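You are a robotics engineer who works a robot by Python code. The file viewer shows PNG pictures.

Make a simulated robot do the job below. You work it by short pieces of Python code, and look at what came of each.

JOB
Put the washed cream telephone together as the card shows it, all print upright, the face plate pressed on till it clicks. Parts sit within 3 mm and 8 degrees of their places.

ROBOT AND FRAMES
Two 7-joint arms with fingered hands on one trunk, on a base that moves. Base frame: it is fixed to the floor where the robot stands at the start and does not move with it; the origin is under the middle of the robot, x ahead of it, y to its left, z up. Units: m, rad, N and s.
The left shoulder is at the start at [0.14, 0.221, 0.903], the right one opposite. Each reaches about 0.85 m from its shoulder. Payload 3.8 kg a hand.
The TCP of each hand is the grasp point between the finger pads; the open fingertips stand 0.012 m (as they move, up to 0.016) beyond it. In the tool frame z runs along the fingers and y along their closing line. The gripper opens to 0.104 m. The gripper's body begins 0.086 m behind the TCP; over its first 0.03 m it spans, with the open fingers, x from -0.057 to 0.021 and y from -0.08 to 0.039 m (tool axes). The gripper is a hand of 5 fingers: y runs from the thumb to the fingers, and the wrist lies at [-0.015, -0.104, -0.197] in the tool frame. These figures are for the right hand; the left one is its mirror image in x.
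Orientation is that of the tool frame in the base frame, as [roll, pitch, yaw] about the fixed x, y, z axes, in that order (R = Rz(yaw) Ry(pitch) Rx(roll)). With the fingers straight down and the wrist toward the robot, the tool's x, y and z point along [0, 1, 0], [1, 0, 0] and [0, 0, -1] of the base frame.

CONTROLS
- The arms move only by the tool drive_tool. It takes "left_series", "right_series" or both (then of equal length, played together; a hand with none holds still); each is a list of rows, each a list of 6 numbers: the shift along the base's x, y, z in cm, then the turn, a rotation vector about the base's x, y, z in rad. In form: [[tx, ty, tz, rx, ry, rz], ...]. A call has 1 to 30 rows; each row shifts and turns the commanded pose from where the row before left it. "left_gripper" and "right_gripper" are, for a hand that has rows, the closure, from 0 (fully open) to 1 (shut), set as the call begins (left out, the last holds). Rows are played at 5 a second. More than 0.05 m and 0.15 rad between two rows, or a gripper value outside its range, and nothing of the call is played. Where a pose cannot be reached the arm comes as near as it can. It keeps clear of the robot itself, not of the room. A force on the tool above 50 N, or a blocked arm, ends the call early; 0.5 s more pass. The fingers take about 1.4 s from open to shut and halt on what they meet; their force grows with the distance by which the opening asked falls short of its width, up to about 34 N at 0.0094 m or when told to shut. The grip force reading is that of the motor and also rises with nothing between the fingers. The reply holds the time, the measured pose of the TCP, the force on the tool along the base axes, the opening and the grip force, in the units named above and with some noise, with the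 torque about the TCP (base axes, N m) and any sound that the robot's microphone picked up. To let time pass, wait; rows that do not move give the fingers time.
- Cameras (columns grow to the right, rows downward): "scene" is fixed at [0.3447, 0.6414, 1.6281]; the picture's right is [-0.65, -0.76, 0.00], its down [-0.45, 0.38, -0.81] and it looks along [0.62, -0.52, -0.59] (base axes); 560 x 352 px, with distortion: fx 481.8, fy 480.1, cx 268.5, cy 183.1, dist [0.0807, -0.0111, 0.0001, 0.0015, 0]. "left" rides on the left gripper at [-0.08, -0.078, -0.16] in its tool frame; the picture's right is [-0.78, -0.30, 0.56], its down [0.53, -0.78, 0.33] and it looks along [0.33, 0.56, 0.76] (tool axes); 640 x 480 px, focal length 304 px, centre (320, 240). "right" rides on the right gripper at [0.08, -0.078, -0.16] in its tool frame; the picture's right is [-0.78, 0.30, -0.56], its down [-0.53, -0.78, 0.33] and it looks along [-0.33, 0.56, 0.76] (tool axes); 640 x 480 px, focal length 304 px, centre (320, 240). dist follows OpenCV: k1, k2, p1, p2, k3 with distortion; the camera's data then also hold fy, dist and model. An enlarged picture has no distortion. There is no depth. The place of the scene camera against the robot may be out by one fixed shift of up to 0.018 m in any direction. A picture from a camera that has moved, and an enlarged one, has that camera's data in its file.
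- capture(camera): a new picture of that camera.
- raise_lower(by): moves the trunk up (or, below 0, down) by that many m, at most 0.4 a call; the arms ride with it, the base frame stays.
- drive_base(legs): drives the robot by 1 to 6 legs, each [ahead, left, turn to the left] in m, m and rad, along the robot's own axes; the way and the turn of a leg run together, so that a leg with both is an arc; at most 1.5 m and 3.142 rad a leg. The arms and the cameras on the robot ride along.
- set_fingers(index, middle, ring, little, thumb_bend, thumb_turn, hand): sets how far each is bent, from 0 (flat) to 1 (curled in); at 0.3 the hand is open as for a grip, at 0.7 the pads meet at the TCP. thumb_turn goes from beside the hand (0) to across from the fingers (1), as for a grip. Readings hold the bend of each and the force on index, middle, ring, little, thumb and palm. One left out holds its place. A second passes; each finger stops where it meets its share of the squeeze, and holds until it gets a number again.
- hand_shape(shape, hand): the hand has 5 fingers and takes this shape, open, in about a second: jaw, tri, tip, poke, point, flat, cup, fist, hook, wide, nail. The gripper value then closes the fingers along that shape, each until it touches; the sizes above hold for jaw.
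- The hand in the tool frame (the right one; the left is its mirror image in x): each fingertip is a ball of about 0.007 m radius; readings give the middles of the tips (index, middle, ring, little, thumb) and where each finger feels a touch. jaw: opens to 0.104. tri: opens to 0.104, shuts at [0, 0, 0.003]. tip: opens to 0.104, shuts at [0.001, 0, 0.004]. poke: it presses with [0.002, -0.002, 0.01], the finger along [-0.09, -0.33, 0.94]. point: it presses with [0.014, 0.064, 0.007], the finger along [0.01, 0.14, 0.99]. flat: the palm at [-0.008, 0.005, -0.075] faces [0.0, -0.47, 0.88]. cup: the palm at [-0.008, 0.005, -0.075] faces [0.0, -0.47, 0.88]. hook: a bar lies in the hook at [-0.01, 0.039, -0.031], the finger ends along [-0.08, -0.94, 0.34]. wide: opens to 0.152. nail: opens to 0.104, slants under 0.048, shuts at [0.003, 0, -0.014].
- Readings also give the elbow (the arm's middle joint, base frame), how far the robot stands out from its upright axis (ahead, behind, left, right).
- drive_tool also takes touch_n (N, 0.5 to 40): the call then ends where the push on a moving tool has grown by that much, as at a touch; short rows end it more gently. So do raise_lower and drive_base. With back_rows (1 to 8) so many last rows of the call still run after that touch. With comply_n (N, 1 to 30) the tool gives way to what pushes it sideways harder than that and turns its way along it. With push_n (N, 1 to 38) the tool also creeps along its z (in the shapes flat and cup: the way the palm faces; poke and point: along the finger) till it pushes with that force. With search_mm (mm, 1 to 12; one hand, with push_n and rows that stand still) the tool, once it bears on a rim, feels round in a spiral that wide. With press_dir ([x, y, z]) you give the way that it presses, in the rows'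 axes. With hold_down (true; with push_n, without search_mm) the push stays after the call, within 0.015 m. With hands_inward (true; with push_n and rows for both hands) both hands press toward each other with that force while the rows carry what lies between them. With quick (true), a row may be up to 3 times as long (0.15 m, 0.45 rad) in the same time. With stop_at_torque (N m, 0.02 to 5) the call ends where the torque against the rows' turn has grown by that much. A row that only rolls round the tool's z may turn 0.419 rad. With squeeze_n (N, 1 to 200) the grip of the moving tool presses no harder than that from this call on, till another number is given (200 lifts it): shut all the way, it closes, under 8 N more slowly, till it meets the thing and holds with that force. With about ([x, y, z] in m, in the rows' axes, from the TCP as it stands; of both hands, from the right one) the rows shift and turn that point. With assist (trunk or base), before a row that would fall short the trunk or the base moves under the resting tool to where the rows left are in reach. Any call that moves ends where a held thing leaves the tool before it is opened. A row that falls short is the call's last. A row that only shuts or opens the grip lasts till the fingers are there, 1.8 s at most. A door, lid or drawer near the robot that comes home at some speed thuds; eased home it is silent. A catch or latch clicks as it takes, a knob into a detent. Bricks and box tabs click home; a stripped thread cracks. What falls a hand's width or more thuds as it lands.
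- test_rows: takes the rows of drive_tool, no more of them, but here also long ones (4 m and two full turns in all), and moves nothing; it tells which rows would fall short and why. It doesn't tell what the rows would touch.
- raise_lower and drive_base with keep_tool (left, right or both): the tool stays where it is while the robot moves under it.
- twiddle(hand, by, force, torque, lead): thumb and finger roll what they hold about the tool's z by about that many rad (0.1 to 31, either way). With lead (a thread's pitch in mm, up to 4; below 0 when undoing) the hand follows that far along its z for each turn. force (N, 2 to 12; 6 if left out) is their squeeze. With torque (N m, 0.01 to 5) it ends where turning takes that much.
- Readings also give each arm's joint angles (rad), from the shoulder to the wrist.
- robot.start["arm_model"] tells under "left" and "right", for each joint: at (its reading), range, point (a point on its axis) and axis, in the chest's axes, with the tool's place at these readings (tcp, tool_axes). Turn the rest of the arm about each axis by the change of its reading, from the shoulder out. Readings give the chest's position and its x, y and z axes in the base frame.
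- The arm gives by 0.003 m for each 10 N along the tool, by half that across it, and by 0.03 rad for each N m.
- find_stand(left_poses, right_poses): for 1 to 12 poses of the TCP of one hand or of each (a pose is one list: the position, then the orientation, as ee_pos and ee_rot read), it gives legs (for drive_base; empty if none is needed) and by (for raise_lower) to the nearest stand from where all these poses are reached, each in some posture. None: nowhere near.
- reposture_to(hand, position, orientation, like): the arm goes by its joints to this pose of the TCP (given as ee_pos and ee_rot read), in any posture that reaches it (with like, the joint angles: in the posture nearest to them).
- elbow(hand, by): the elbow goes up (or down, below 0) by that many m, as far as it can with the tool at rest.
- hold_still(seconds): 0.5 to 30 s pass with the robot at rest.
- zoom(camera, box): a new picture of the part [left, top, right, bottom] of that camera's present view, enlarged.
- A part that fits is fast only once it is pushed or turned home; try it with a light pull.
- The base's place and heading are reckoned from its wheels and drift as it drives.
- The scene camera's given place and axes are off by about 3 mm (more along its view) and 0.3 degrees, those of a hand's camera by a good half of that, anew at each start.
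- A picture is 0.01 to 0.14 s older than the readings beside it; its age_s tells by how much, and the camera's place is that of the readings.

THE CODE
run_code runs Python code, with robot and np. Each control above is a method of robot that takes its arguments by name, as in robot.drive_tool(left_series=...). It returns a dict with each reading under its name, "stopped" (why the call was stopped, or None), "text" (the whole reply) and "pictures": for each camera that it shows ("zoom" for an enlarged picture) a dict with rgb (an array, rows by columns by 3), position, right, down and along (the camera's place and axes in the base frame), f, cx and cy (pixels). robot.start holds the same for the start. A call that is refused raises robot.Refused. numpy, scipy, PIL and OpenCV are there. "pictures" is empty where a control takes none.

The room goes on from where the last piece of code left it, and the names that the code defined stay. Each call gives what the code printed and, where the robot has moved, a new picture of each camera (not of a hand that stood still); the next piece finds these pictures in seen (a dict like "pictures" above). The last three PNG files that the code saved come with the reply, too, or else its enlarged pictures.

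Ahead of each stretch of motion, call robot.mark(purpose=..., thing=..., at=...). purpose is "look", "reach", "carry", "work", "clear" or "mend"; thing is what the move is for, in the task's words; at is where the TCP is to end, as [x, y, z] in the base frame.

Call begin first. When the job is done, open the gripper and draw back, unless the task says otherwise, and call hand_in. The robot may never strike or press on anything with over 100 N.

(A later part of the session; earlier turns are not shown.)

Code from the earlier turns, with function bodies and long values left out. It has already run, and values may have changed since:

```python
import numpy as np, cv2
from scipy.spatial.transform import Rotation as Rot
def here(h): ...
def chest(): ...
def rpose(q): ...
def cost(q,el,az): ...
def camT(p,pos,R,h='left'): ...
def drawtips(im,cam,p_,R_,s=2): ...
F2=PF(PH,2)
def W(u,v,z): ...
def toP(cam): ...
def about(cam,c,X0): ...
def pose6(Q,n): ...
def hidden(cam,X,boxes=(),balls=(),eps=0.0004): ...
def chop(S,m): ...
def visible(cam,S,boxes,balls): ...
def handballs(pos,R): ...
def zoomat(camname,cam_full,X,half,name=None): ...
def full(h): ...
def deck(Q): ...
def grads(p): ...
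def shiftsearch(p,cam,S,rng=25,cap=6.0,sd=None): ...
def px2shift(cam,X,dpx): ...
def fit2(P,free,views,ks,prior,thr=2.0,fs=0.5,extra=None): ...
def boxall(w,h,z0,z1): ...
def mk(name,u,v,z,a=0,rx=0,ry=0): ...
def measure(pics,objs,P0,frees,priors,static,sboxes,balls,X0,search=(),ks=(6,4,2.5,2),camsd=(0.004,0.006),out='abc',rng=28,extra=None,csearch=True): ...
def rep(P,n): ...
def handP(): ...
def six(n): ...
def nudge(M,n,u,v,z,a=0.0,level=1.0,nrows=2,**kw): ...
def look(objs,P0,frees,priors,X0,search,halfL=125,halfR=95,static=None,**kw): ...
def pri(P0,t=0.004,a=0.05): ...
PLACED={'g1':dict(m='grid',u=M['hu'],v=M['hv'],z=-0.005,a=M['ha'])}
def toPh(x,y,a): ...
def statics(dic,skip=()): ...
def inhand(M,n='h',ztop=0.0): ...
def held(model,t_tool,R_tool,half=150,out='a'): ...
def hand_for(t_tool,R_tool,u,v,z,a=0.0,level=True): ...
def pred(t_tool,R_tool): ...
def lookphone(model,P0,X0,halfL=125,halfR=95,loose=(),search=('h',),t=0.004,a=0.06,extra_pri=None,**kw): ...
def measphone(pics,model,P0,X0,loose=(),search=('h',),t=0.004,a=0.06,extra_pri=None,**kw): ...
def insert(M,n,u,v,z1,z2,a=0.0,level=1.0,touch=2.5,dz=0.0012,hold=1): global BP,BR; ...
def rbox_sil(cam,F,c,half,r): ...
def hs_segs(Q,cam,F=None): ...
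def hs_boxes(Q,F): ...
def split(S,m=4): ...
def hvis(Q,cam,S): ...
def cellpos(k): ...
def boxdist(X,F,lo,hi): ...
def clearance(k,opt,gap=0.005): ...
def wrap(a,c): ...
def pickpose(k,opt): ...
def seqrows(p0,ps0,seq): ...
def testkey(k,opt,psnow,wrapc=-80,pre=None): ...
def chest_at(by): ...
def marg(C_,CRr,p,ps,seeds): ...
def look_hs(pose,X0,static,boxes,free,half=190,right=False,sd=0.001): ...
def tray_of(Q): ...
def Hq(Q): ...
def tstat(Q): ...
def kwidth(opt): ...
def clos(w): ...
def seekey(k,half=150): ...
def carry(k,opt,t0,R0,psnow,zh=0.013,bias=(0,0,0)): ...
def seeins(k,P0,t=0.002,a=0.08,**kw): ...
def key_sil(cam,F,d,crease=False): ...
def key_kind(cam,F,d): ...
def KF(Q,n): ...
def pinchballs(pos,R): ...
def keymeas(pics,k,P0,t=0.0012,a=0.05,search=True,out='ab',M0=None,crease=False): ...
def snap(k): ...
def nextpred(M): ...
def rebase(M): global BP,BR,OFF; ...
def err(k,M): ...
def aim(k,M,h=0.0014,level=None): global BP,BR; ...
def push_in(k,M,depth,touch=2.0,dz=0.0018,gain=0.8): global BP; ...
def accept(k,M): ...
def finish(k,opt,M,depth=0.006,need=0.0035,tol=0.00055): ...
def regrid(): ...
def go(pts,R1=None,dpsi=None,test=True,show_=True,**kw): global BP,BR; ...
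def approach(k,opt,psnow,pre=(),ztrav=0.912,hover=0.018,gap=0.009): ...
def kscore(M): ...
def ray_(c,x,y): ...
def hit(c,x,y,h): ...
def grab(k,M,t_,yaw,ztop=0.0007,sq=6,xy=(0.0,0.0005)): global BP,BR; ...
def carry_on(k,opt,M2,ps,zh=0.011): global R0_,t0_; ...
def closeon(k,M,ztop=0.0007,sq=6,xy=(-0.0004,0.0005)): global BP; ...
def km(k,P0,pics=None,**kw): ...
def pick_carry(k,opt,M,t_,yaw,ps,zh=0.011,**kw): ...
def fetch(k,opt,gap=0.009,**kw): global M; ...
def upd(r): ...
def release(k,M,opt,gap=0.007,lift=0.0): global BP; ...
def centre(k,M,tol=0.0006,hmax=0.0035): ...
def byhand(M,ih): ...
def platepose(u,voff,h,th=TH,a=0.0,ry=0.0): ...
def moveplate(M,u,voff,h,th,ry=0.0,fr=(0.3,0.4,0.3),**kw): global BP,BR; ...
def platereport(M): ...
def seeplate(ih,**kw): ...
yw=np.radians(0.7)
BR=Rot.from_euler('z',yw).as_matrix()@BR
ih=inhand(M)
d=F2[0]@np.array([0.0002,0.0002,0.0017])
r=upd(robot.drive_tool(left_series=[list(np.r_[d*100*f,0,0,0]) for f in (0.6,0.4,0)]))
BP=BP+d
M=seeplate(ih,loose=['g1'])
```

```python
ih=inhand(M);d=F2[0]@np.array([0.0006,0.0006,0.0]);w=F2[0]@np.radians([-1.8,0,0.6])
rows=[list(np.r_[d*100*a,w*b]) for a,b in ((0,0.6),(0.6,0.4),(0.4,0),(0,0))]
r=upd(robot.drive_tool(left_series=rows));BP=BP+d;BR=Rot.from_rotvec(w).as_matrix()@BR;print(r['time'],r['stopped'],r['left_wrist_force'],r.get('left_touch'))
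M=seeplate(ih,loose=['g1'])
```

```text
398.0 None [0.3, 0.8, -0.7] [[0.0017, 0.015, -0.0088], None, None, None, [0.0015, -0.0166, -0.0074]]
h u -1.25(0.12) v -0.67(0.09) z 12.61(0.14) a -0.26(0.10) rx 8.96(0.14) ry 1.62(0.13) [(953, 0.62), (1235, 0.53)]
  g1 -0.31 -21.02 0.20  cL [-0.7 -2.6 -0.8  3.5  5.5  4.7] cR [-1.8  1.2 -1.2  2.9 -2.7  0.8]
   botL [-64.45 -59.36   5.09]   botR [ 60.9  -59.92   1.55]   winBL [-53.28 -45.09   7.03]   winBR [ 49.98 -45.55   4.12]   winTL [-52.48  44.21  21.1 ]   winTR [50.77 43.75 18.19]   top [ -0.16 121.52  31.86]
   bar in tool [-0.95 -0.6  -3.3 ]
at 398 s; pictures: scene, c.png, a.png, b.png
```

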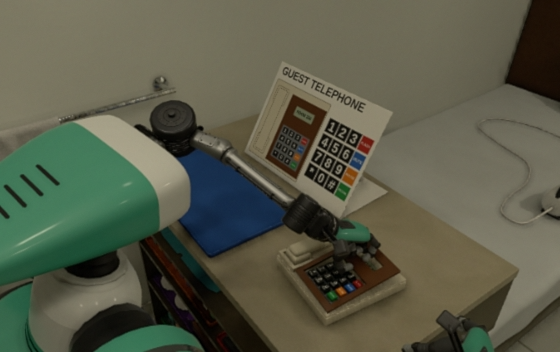

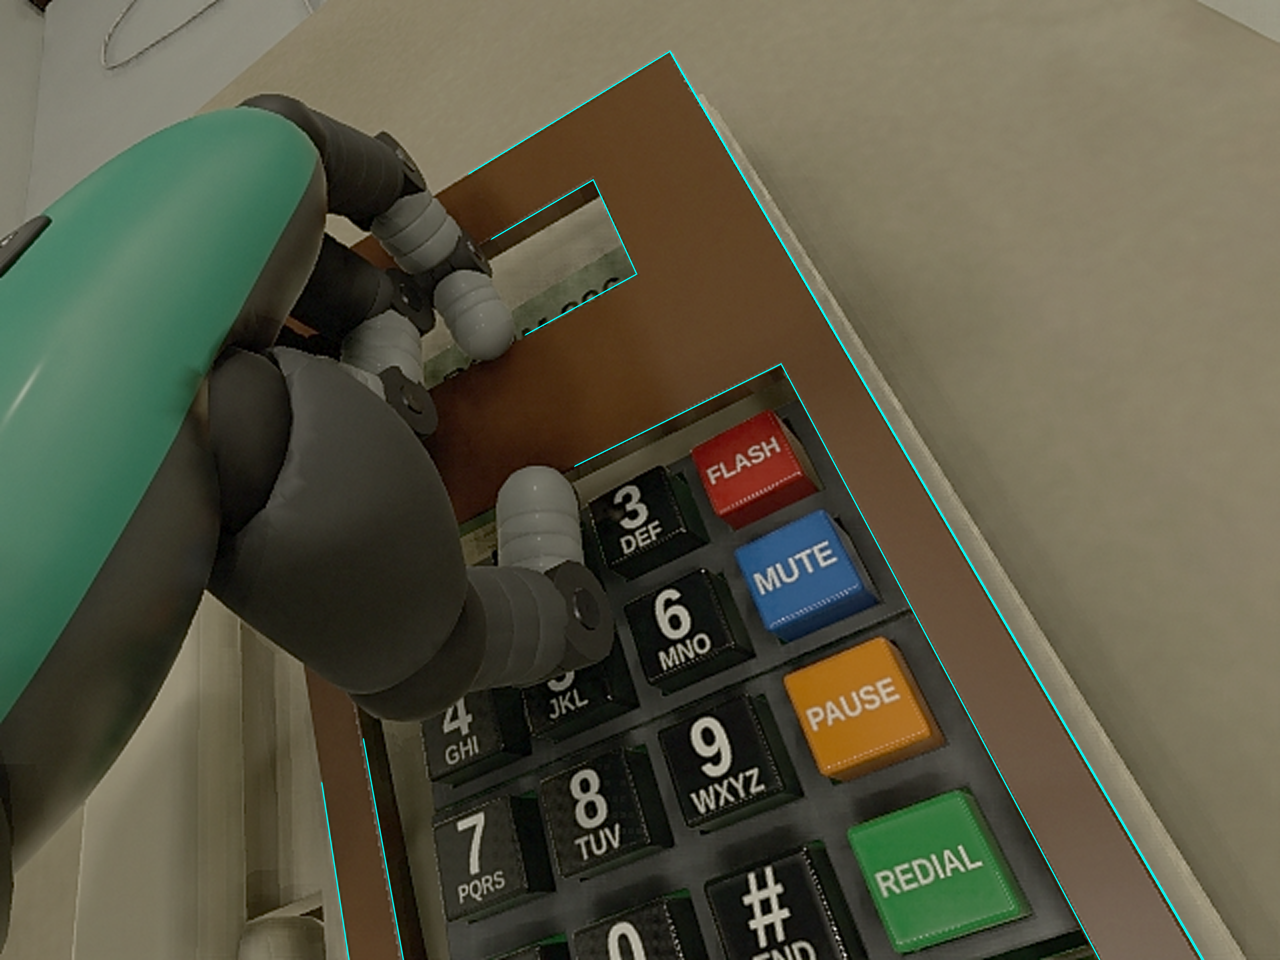

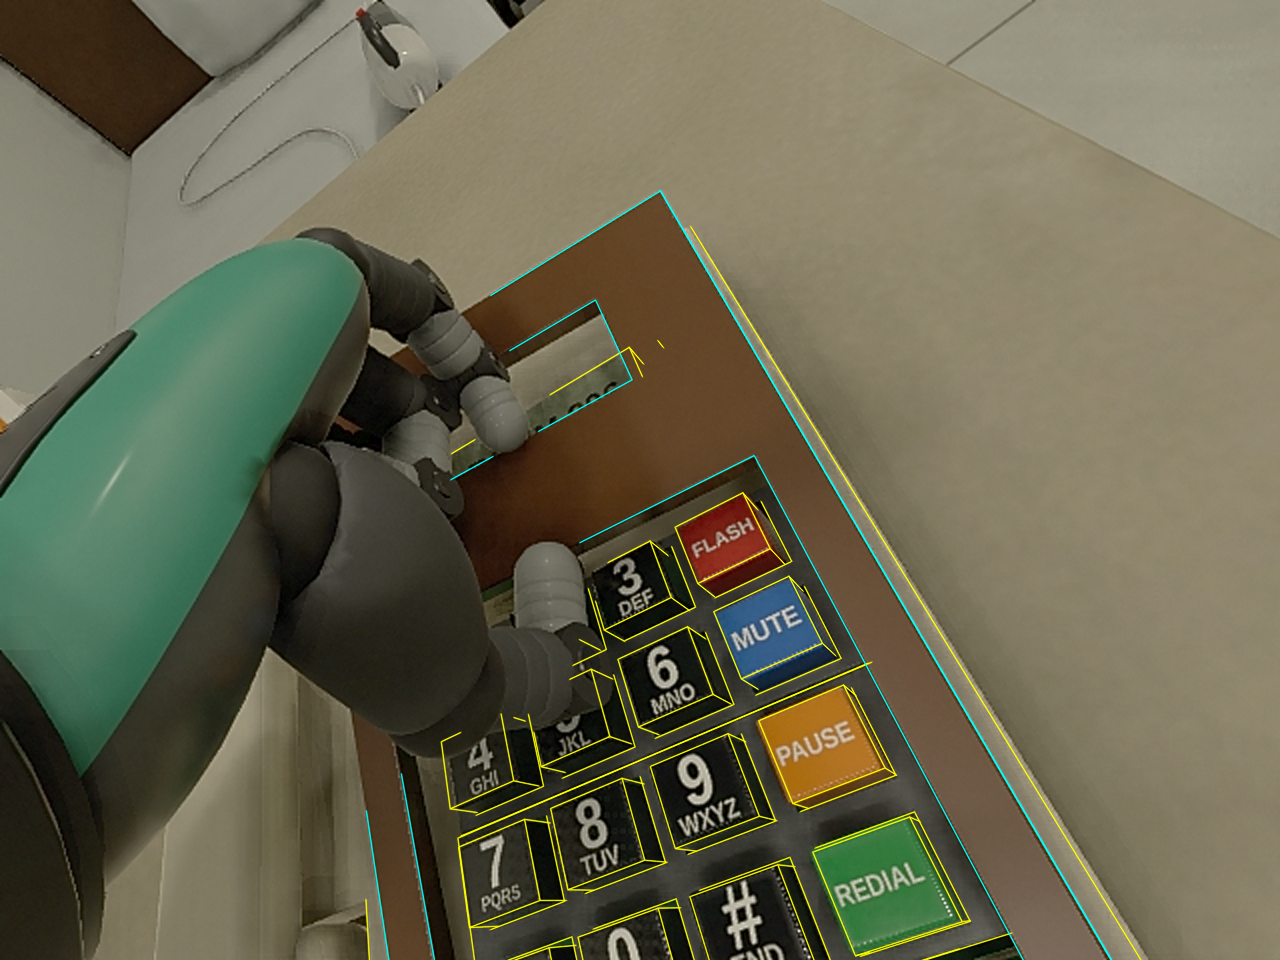

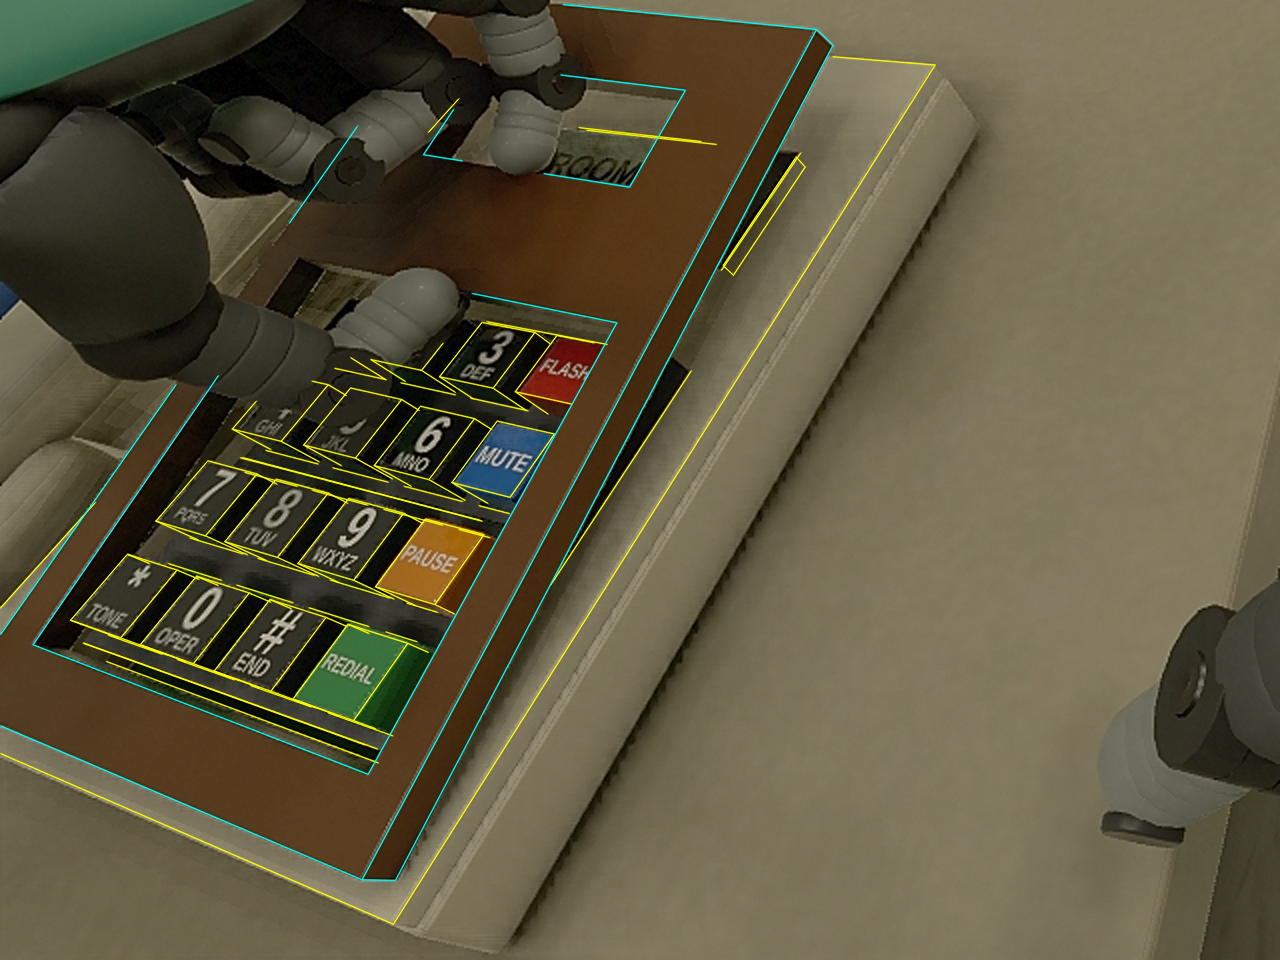

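```python
ih=inhand(M);d=F2[0]@np.array([0.0009,0.0005,-0.0009])
r=upd(robot.drive_tool(left_series=[list(np.r_[d*100*f,0,0,0]) for f in (0.6,0.4,0)]));BP=BP+d;print(r['time'],r['stopped'],r['left_wrist_force'],r.get('left_touch'))
M=seeplate(ih,loose=['g1'])
```

```text
398.7 None [-0.7, 1.0, -0.5] [[0.0008, 0.0148, -0.0088], None, None, None, [0.001, -0.0157, -0.007]]
h u -0.19(0.13) v 0.58(0.09) z 11.68(0.15) a -1.20(0.10) rx 9.00(0.14) ry 0.83(0.13) [(955, 0.63), (1254, 0.52)]
  g1 -0.28 -21.02 0.06  cL [ 0.4 -1.8 -0.6  1.9  2.4  1.3] cR [-1.6  1.1 -0.9  4.3 -3.  -0.8]
   botL [-64.25 -57.05   3.25]   botR [ 61.11 -59.69   1.44]   winBL [-52.87 -42.97   5.36]   winBR [ 50.4  -45.14   3.87]   winTL [-50.78  46.3   19.49]   winTR [52.48 44.13 18.  ]   top [  2.66 122.72  31.02]
   bar in tool [-0.78 -0.65 -3.31]
at 399 s; pictures: scene, c.png, a.png, b.png
```

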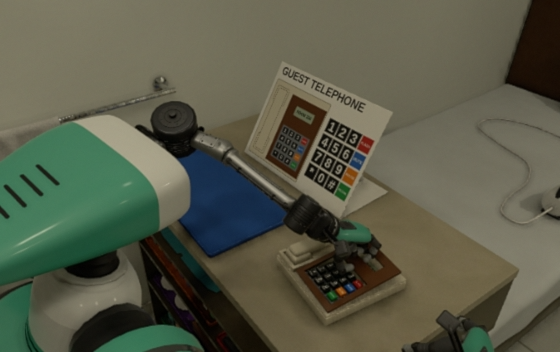

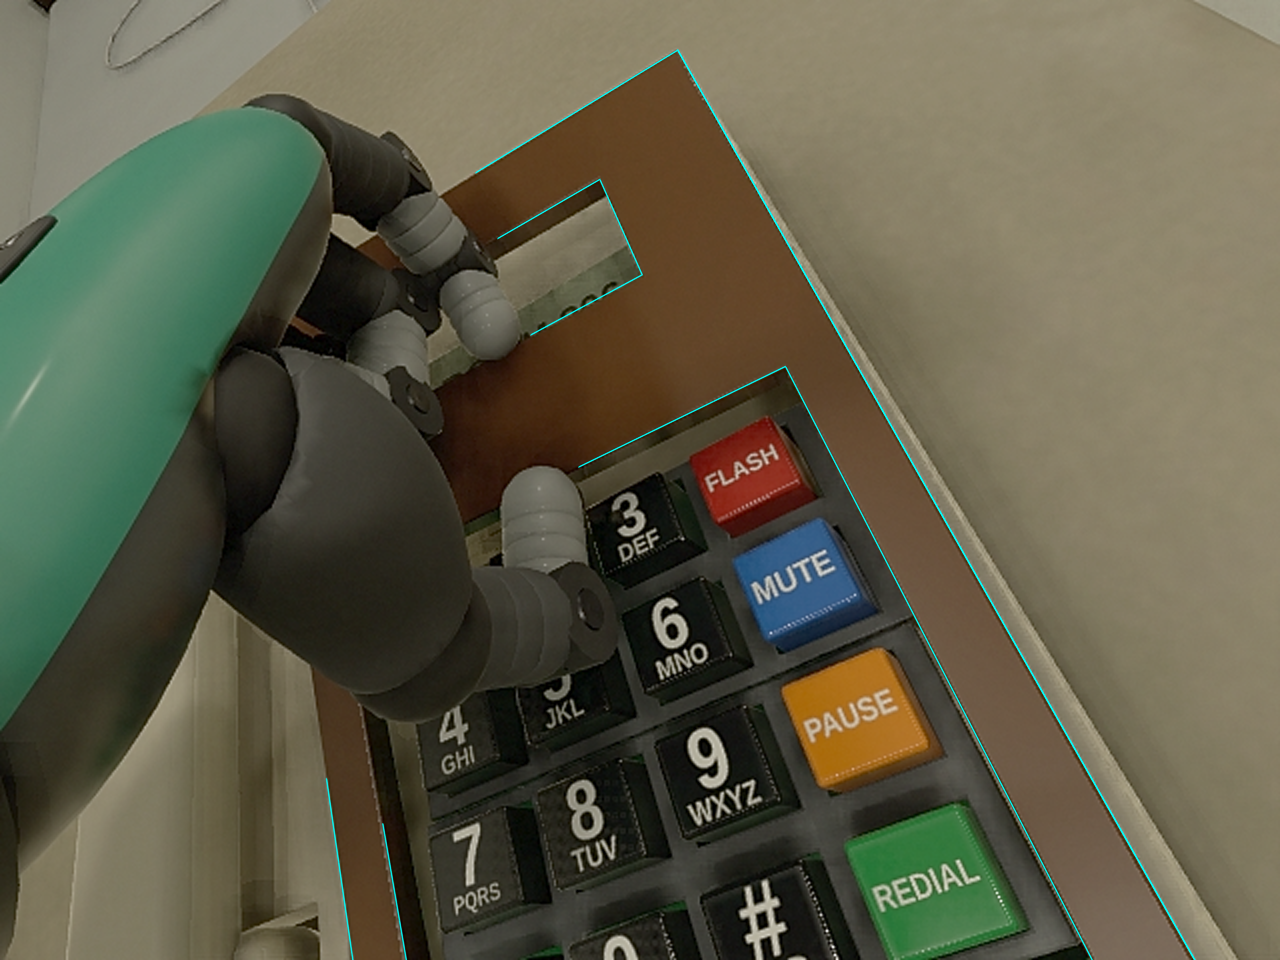

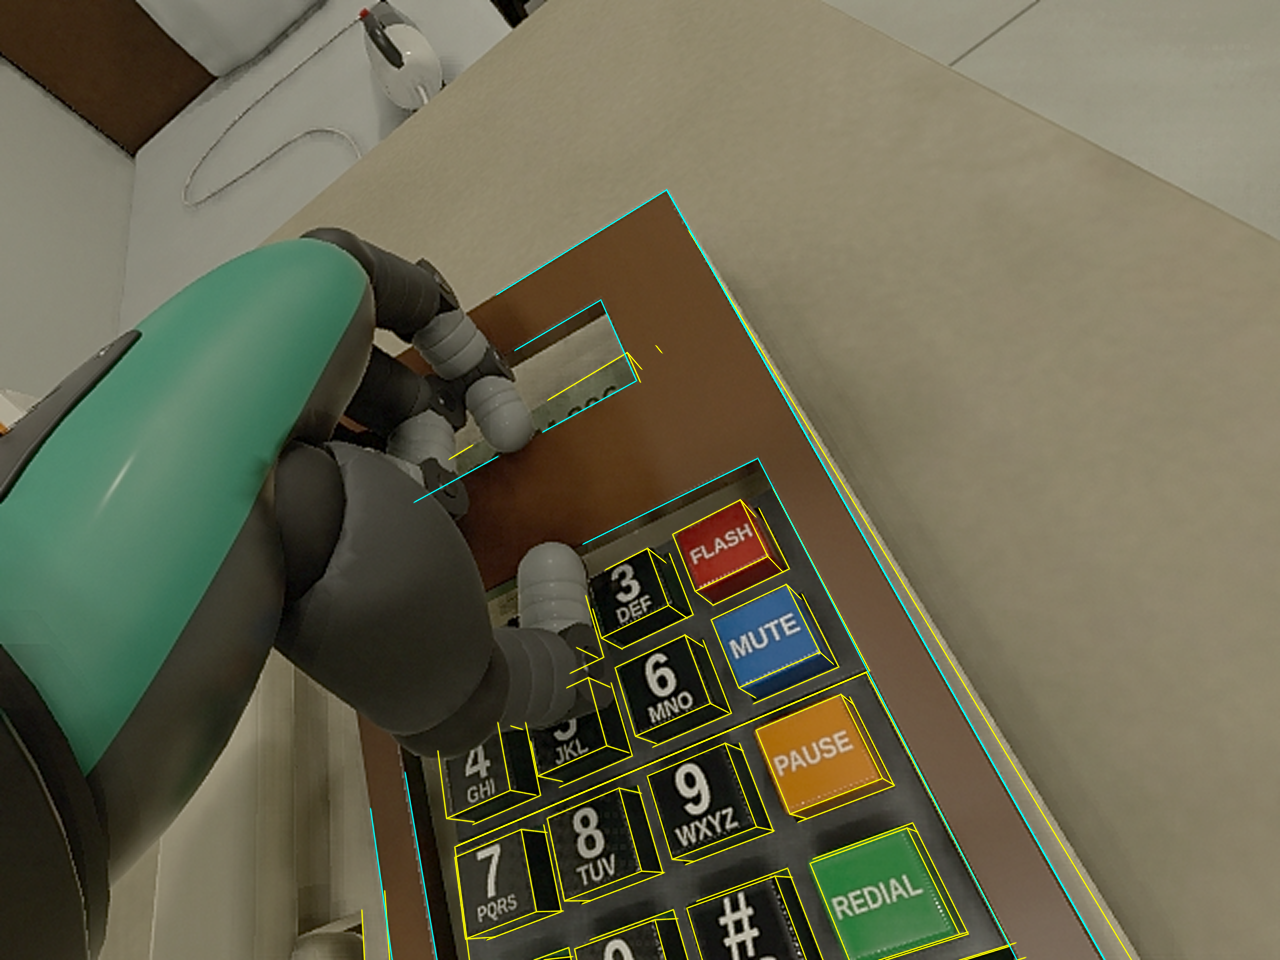

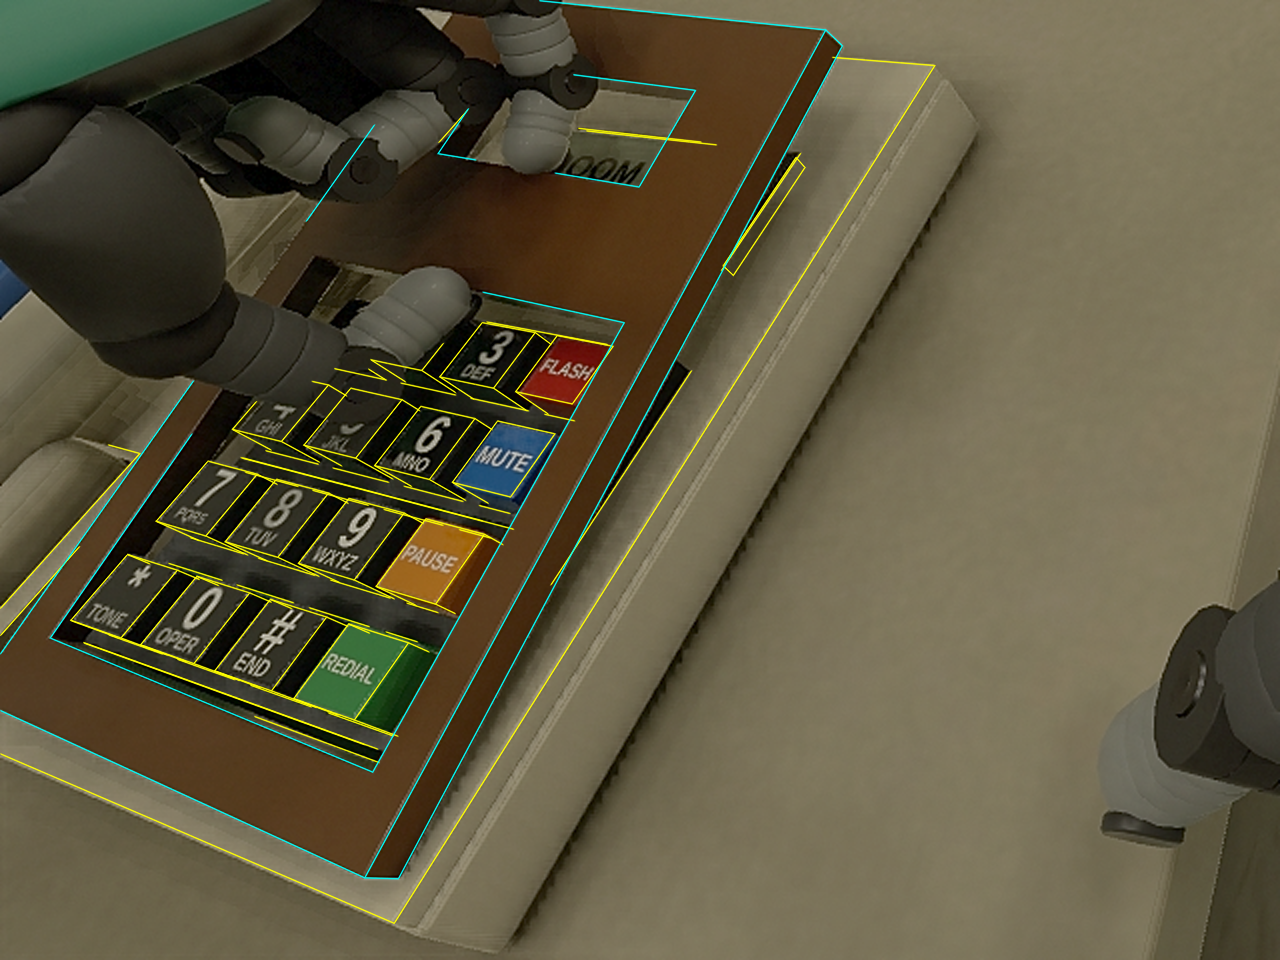

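```python
def margins(M,bu=0.0003):
    Ro,to=pose6(M,'h');piv=Ro@[0.0627,-0.0597,0]+to;piv2=Ro@[-0.0627,-0.0597,0]+to;e=(piv-piv2)[:2];e/=np.linalg.norm(e);n=np.array([-e[1],e[0]]);c=(piv+piv2)[:2]/2+[bu,0]
    def loc(u,v,z):
        q=np.array([u,v])-c;return q@e,np.hypot(q@n,z-0.0015)-0.0597
    g=PLACED['g2'];D=PLACED['disp'];out={}
    P=[loc(g['u']+su*0.0505,g['v']+sv*0.02175,0.007) for su in(-1,1) for sv in(-1,1)];P=np.array(P)
    out['g2 L R far']=np.round(np.array([P[:,0].min()+0.05165,0.05165-P[:,0].max(),0.0452-P[:,1].max()])*1e3,2)
    P=np.array([loc(D['u']+su*0.0326,D['v']+sv*0.012,0.0093) for su in(-1,1) for sv in(-1,1)])
    out['disp L R near far']=np.round(np.array([P[:,0].min()+0.0343,0.0343-P[:,0].max(),P[:,1].min()-0.07645,0.10315-P[:,1].max()])*1e3,2)
    print(out);return min(v.min() for v in out.values())
margins(M)
ih=inhand(M);d=F2[0]@np.array([-0.0005,-0.0002,-0.0003])
r=upd(robot.drive_tool(left_series=[list(np.r_[d*100*f,0,0,0.003*f]) for f in (0.6,0.4,0)]));BP=BP+d;BR=Rot.from_euler('z',0.003).as_matrix()@BR;print(r['time'],r['stopped'],r['left_wrist_force'],r.get('left_touch'))
M=seeplate(ih,loose=['g1']);margins(M)
```

```text
{'g2 L R far': array([0.65, 0.76, 0.95]), 'disp L R near far': array([-0.53,  3.44, -0.39,  1.76])}
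399.4 None [-0.7, 0.7, -0.4] [[0.0008, 0.0145, -0.0083], None, None, None, [0.001, -0.0163, -0.0079]]
h u -0.36(0.12) v 0.16(0.10) z 12.06(0.15) a -1.12(0.10) rx 9.01(0.14) ry 1.01(0.13) [(950, 0.63), (1259, 0.53)]
  g1 -0.13 -21.00 0.04  cL [ 0.5 -2.   0.1  2.   1.6 -1.2] cR [-1.6  1.1 -1.   4.6 -3.1 -1.1]
   botL [-64.36 -57.56   3.82]   botR [ 61.   -60.02   1.61]   winBL [-52.99 -43.46   5.89]   winBR [ 50.27 -45.49   4.07]   winTL [-50.99  45.8   20.05]   winTR [52.27 43.77 18.23]   top [  2.38 122.3   31.44]
   bar in tool [-0.77 -0.64 -3.31]
{'g2 L R far': array([0.9 , 0.57, 0.6 ]), 'disp L R near far': array([-0.2 ,  3.15,  0.08,  1.38])}
at 399 s; pictures: scene, c.png, a.png, b.png
```

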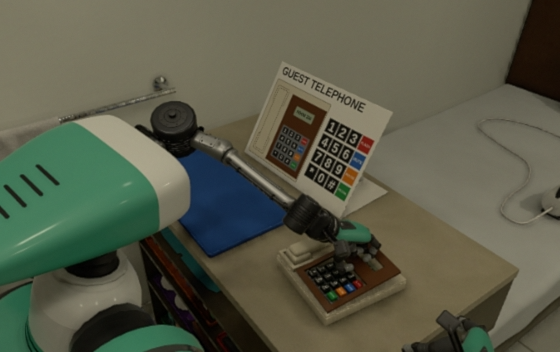

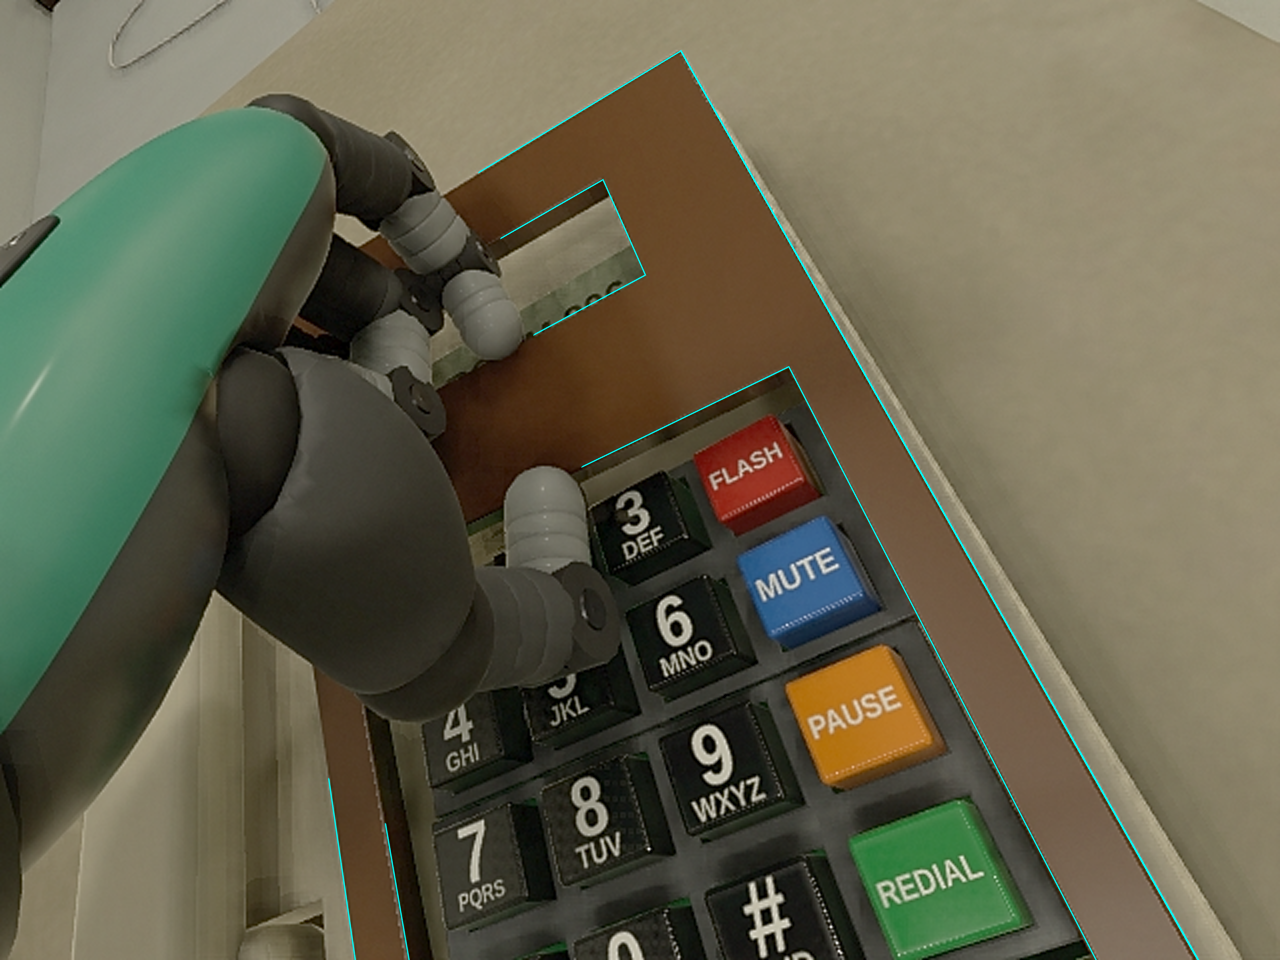

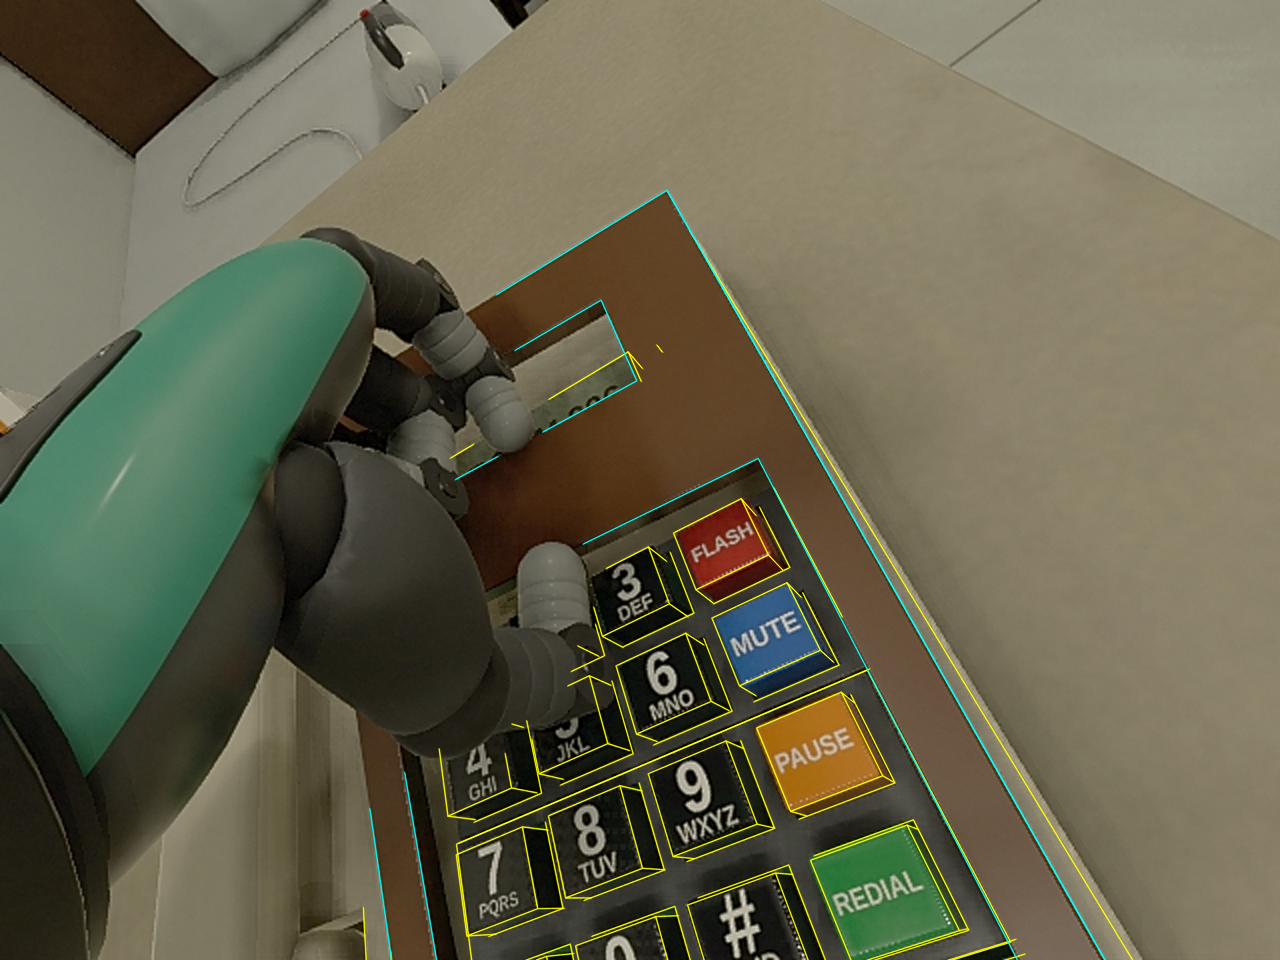

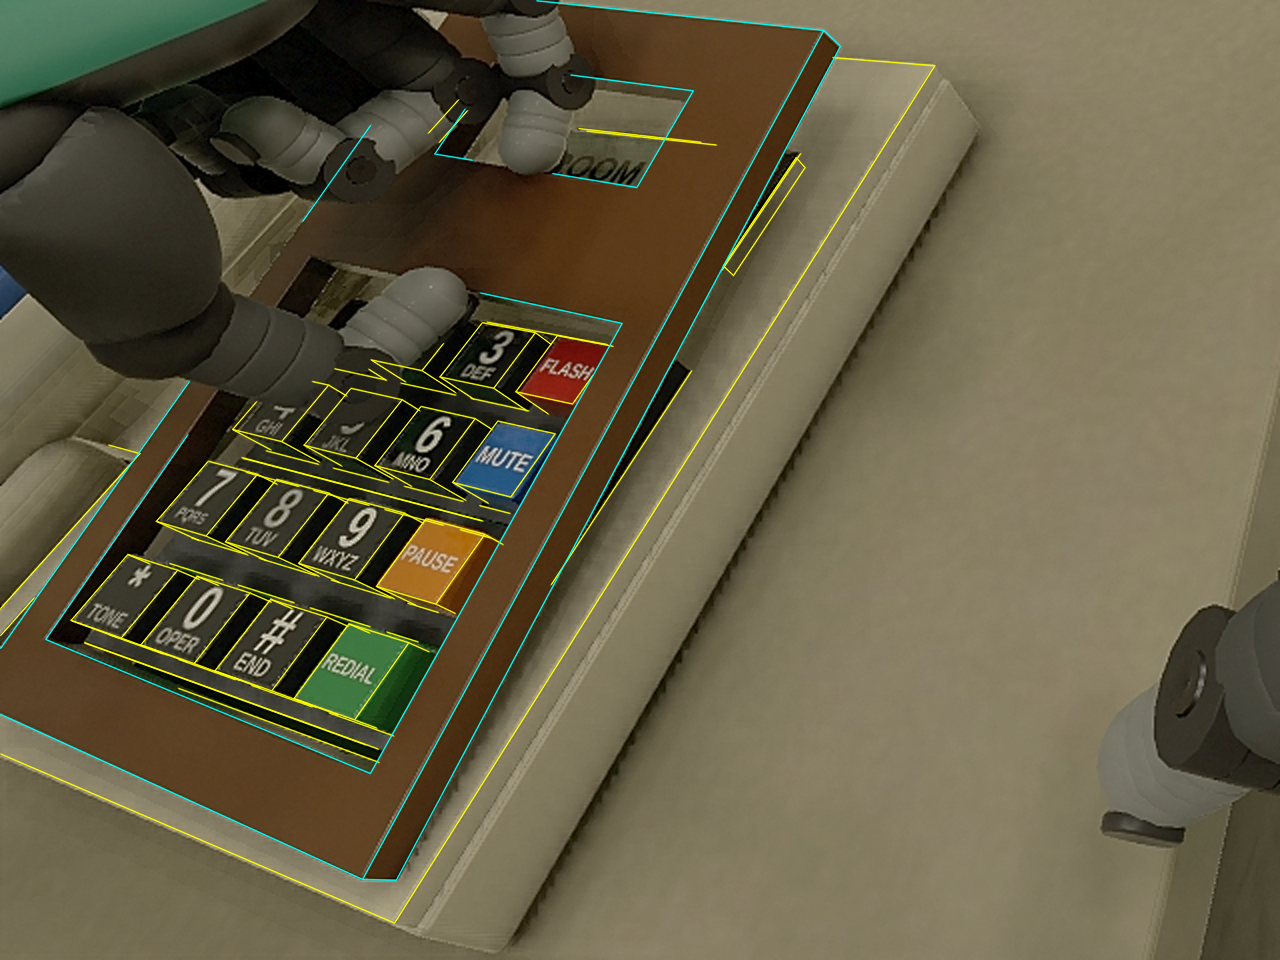

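```python
ih=inhand(M);d=F2[0]@np.array([-0.0004,0.0,-0.0003])
r=upd(robot.drive_tool(left_series=[list(np.r_[d*100*f,0,0,0.002*f]) for f in (0.6,0.4,0)]));BP=BP+d;BR=Rot.from_euler('z',0.002).as_matrix()@BR;print(r['time'],r['stopped'],r['left_wrist_force'],r.get('left_touch'))
M=seeplate(ih,loose=['g1']);mg=margins(M)
```

```text
400.1 None [-0.1, 0.5, -0.6] [[0.0005, 0.015, -0.0086], None, None, None, [0.0008, -0.0175, -0.0073]]
h u -0.41(0.11) v -0.36(0.10) z 11.53(0.14) a -0.95(0.10) rx 8.97(0.14) ry 0.42(0.12) [(964, 0.61), (1271, 0.5)]
  g1 -0.03 -21.02 0.08  cL [ 0.4 -2.6 -0.2  1.9  1.6 -2. ] cR [-1.7  1.1 -1.   3.9 -3.2 -0.3]
   botL [-64.15 -58.28   2.68]   botR [ 61.23 -60.36   1.76]   winBL [-52.84 -44.14   4.86]   winBR [ 50.44 -45.86   4.1 ]   winTL [-51.26  45.14  18.95]   winTR [52.02 43.42 18.2 ]   top [  1.76 121.81  30.82]
   bar in tool [-0.87 -0.61 -3.25]
{'g2 L R far': array([0.97, 0.62, 0.23]), 'disp L R near far': array([0.05, 2.96, 0.71, 0.95])}
at 400 s; pictures: scene, c.png, a.png, b.png
```

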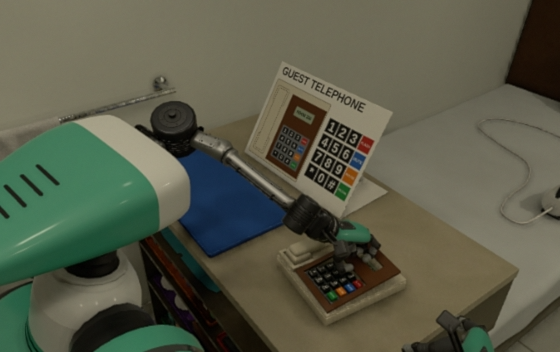

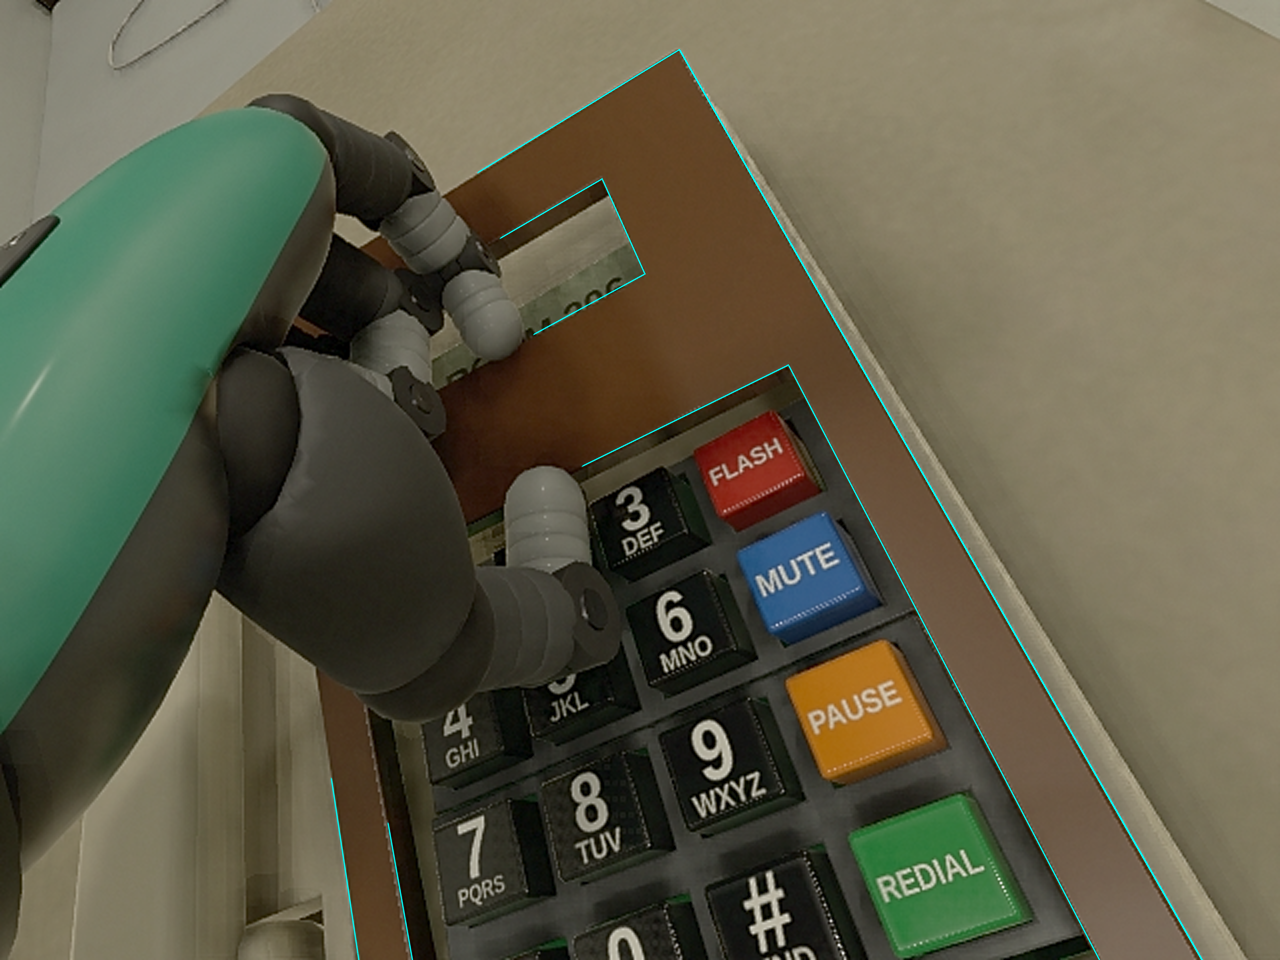

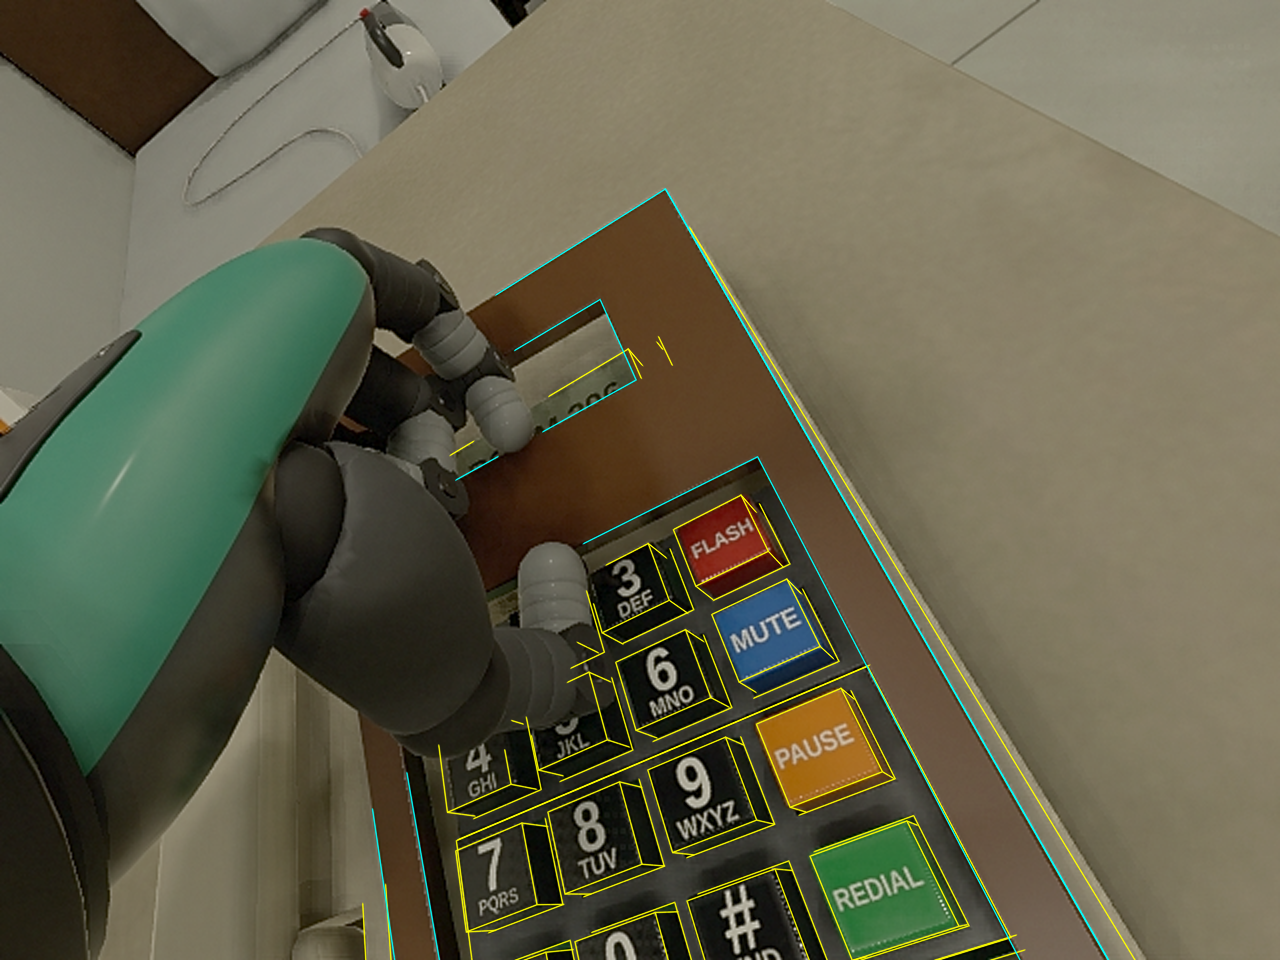

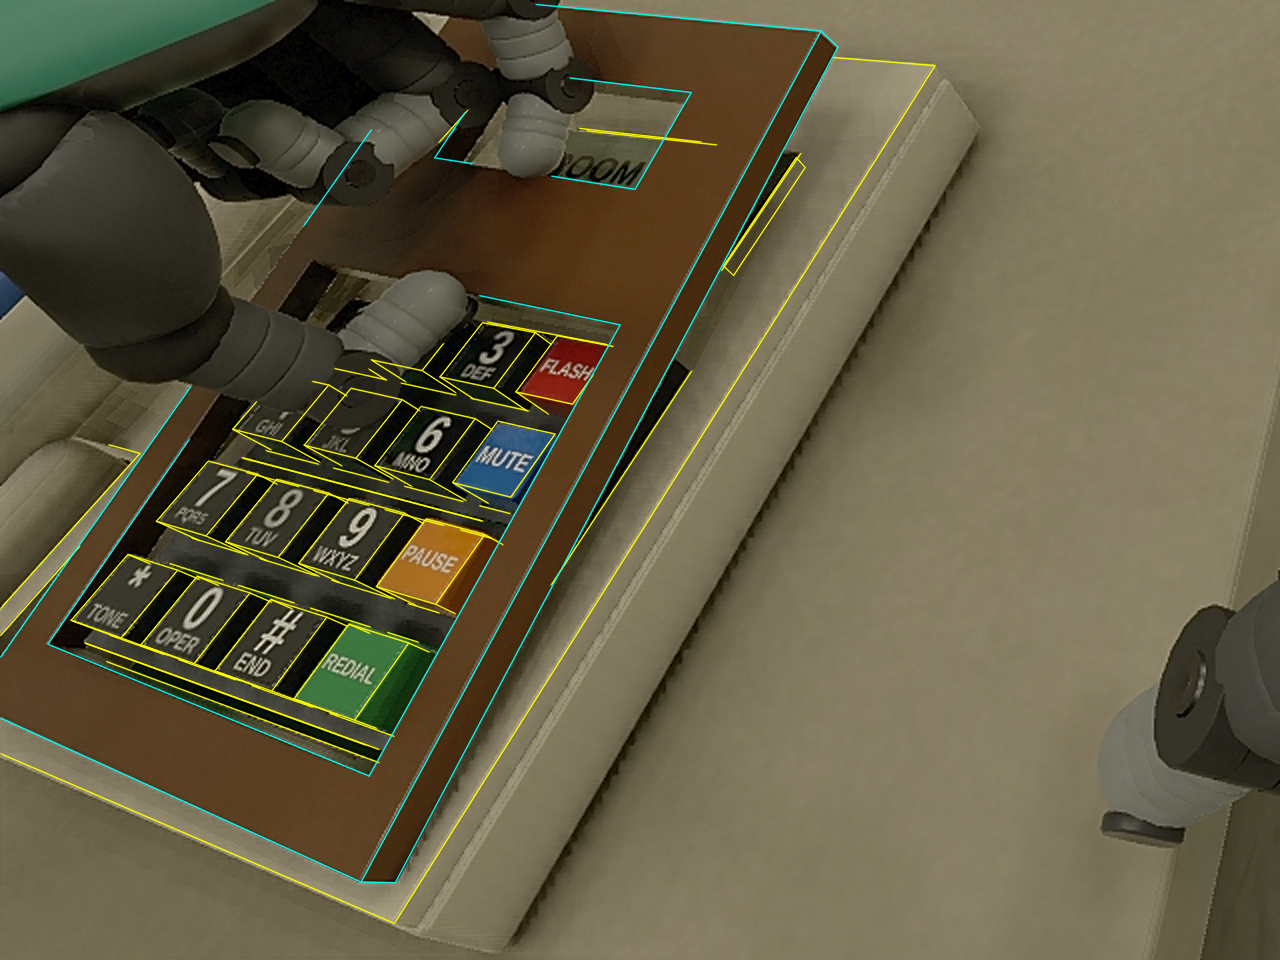

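```python
rebase(M);robot.mark(purpose='clear',thing='face plate',at=[float(x) for x in BP+[0,0,0.01]])
r=upd(robot.drive_tool(left_series=[[0]*6],left_gripper=clos(0.038)));print(r['text'][-400:]);print(r['left_gripper_width'],r.get('left_touch'),r['left_wrist_force'])
M=lookphone('plate',mk('h',-0.0003,0.0004,0.002,np.radians(-0.8)),[0,0.02,0.008],halfL=260,halfR=150,t=0.004,a=0.05,loose=['g1']);platereport(M)
```

```text
86, 1.869, -1.089, 0.6, -2.674]
right_elbow: [0.3887, 0.539, 1.0207]
left joints allow a turn about the tool's z of: [0.698, -1.92]
trunk travel left (down, up): [-0.125, 0.331]
robot x, y, heading: [0.9113, 0.6178, -1.678]
stands out: [0.672, 0.391, 0.358, 0.573]
chest position: [0.9054, 0.5668, 1.0417]
chest axes: [[-0.1055, -0.9528, -0.2845], [0.9939, -0.11, 0.0001], [-0.0314, -0.2828, 0.9587]]
0.0377 None [0.0, 0.6, -0.7]
h u -0.83(0.13) v 0.11(0.10) z 2.05(0.16) a -0.79(0.10) rx -0.05(0.13) ry 0.02(0.13) [(1017, 0.59), (1337, 0.55)]
  g1 -0.53 -20.99 0.07  cL [-0.6  0.5 -1.2  0.9  2.7 -5. ] cR [-1.8  1.1 -1.1  4.4 -2.1 -1.5]
   botL [-64.34 -58.73   2.12]   botR [ 61.04 -60.45   2.08]   winBL [-53.1  -44.38   2.11]   winBR [ 50.19 -45.8    2.07]   winTL [-51.85  46.01   2.03]   winTR [51.44 44.59  1.99]   top [  0.88 123.79   1.94]
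   bar in tool [ 1.11 -2.51 14.45]
at 402 s; pictures: scene, left, a.png, b.png
```

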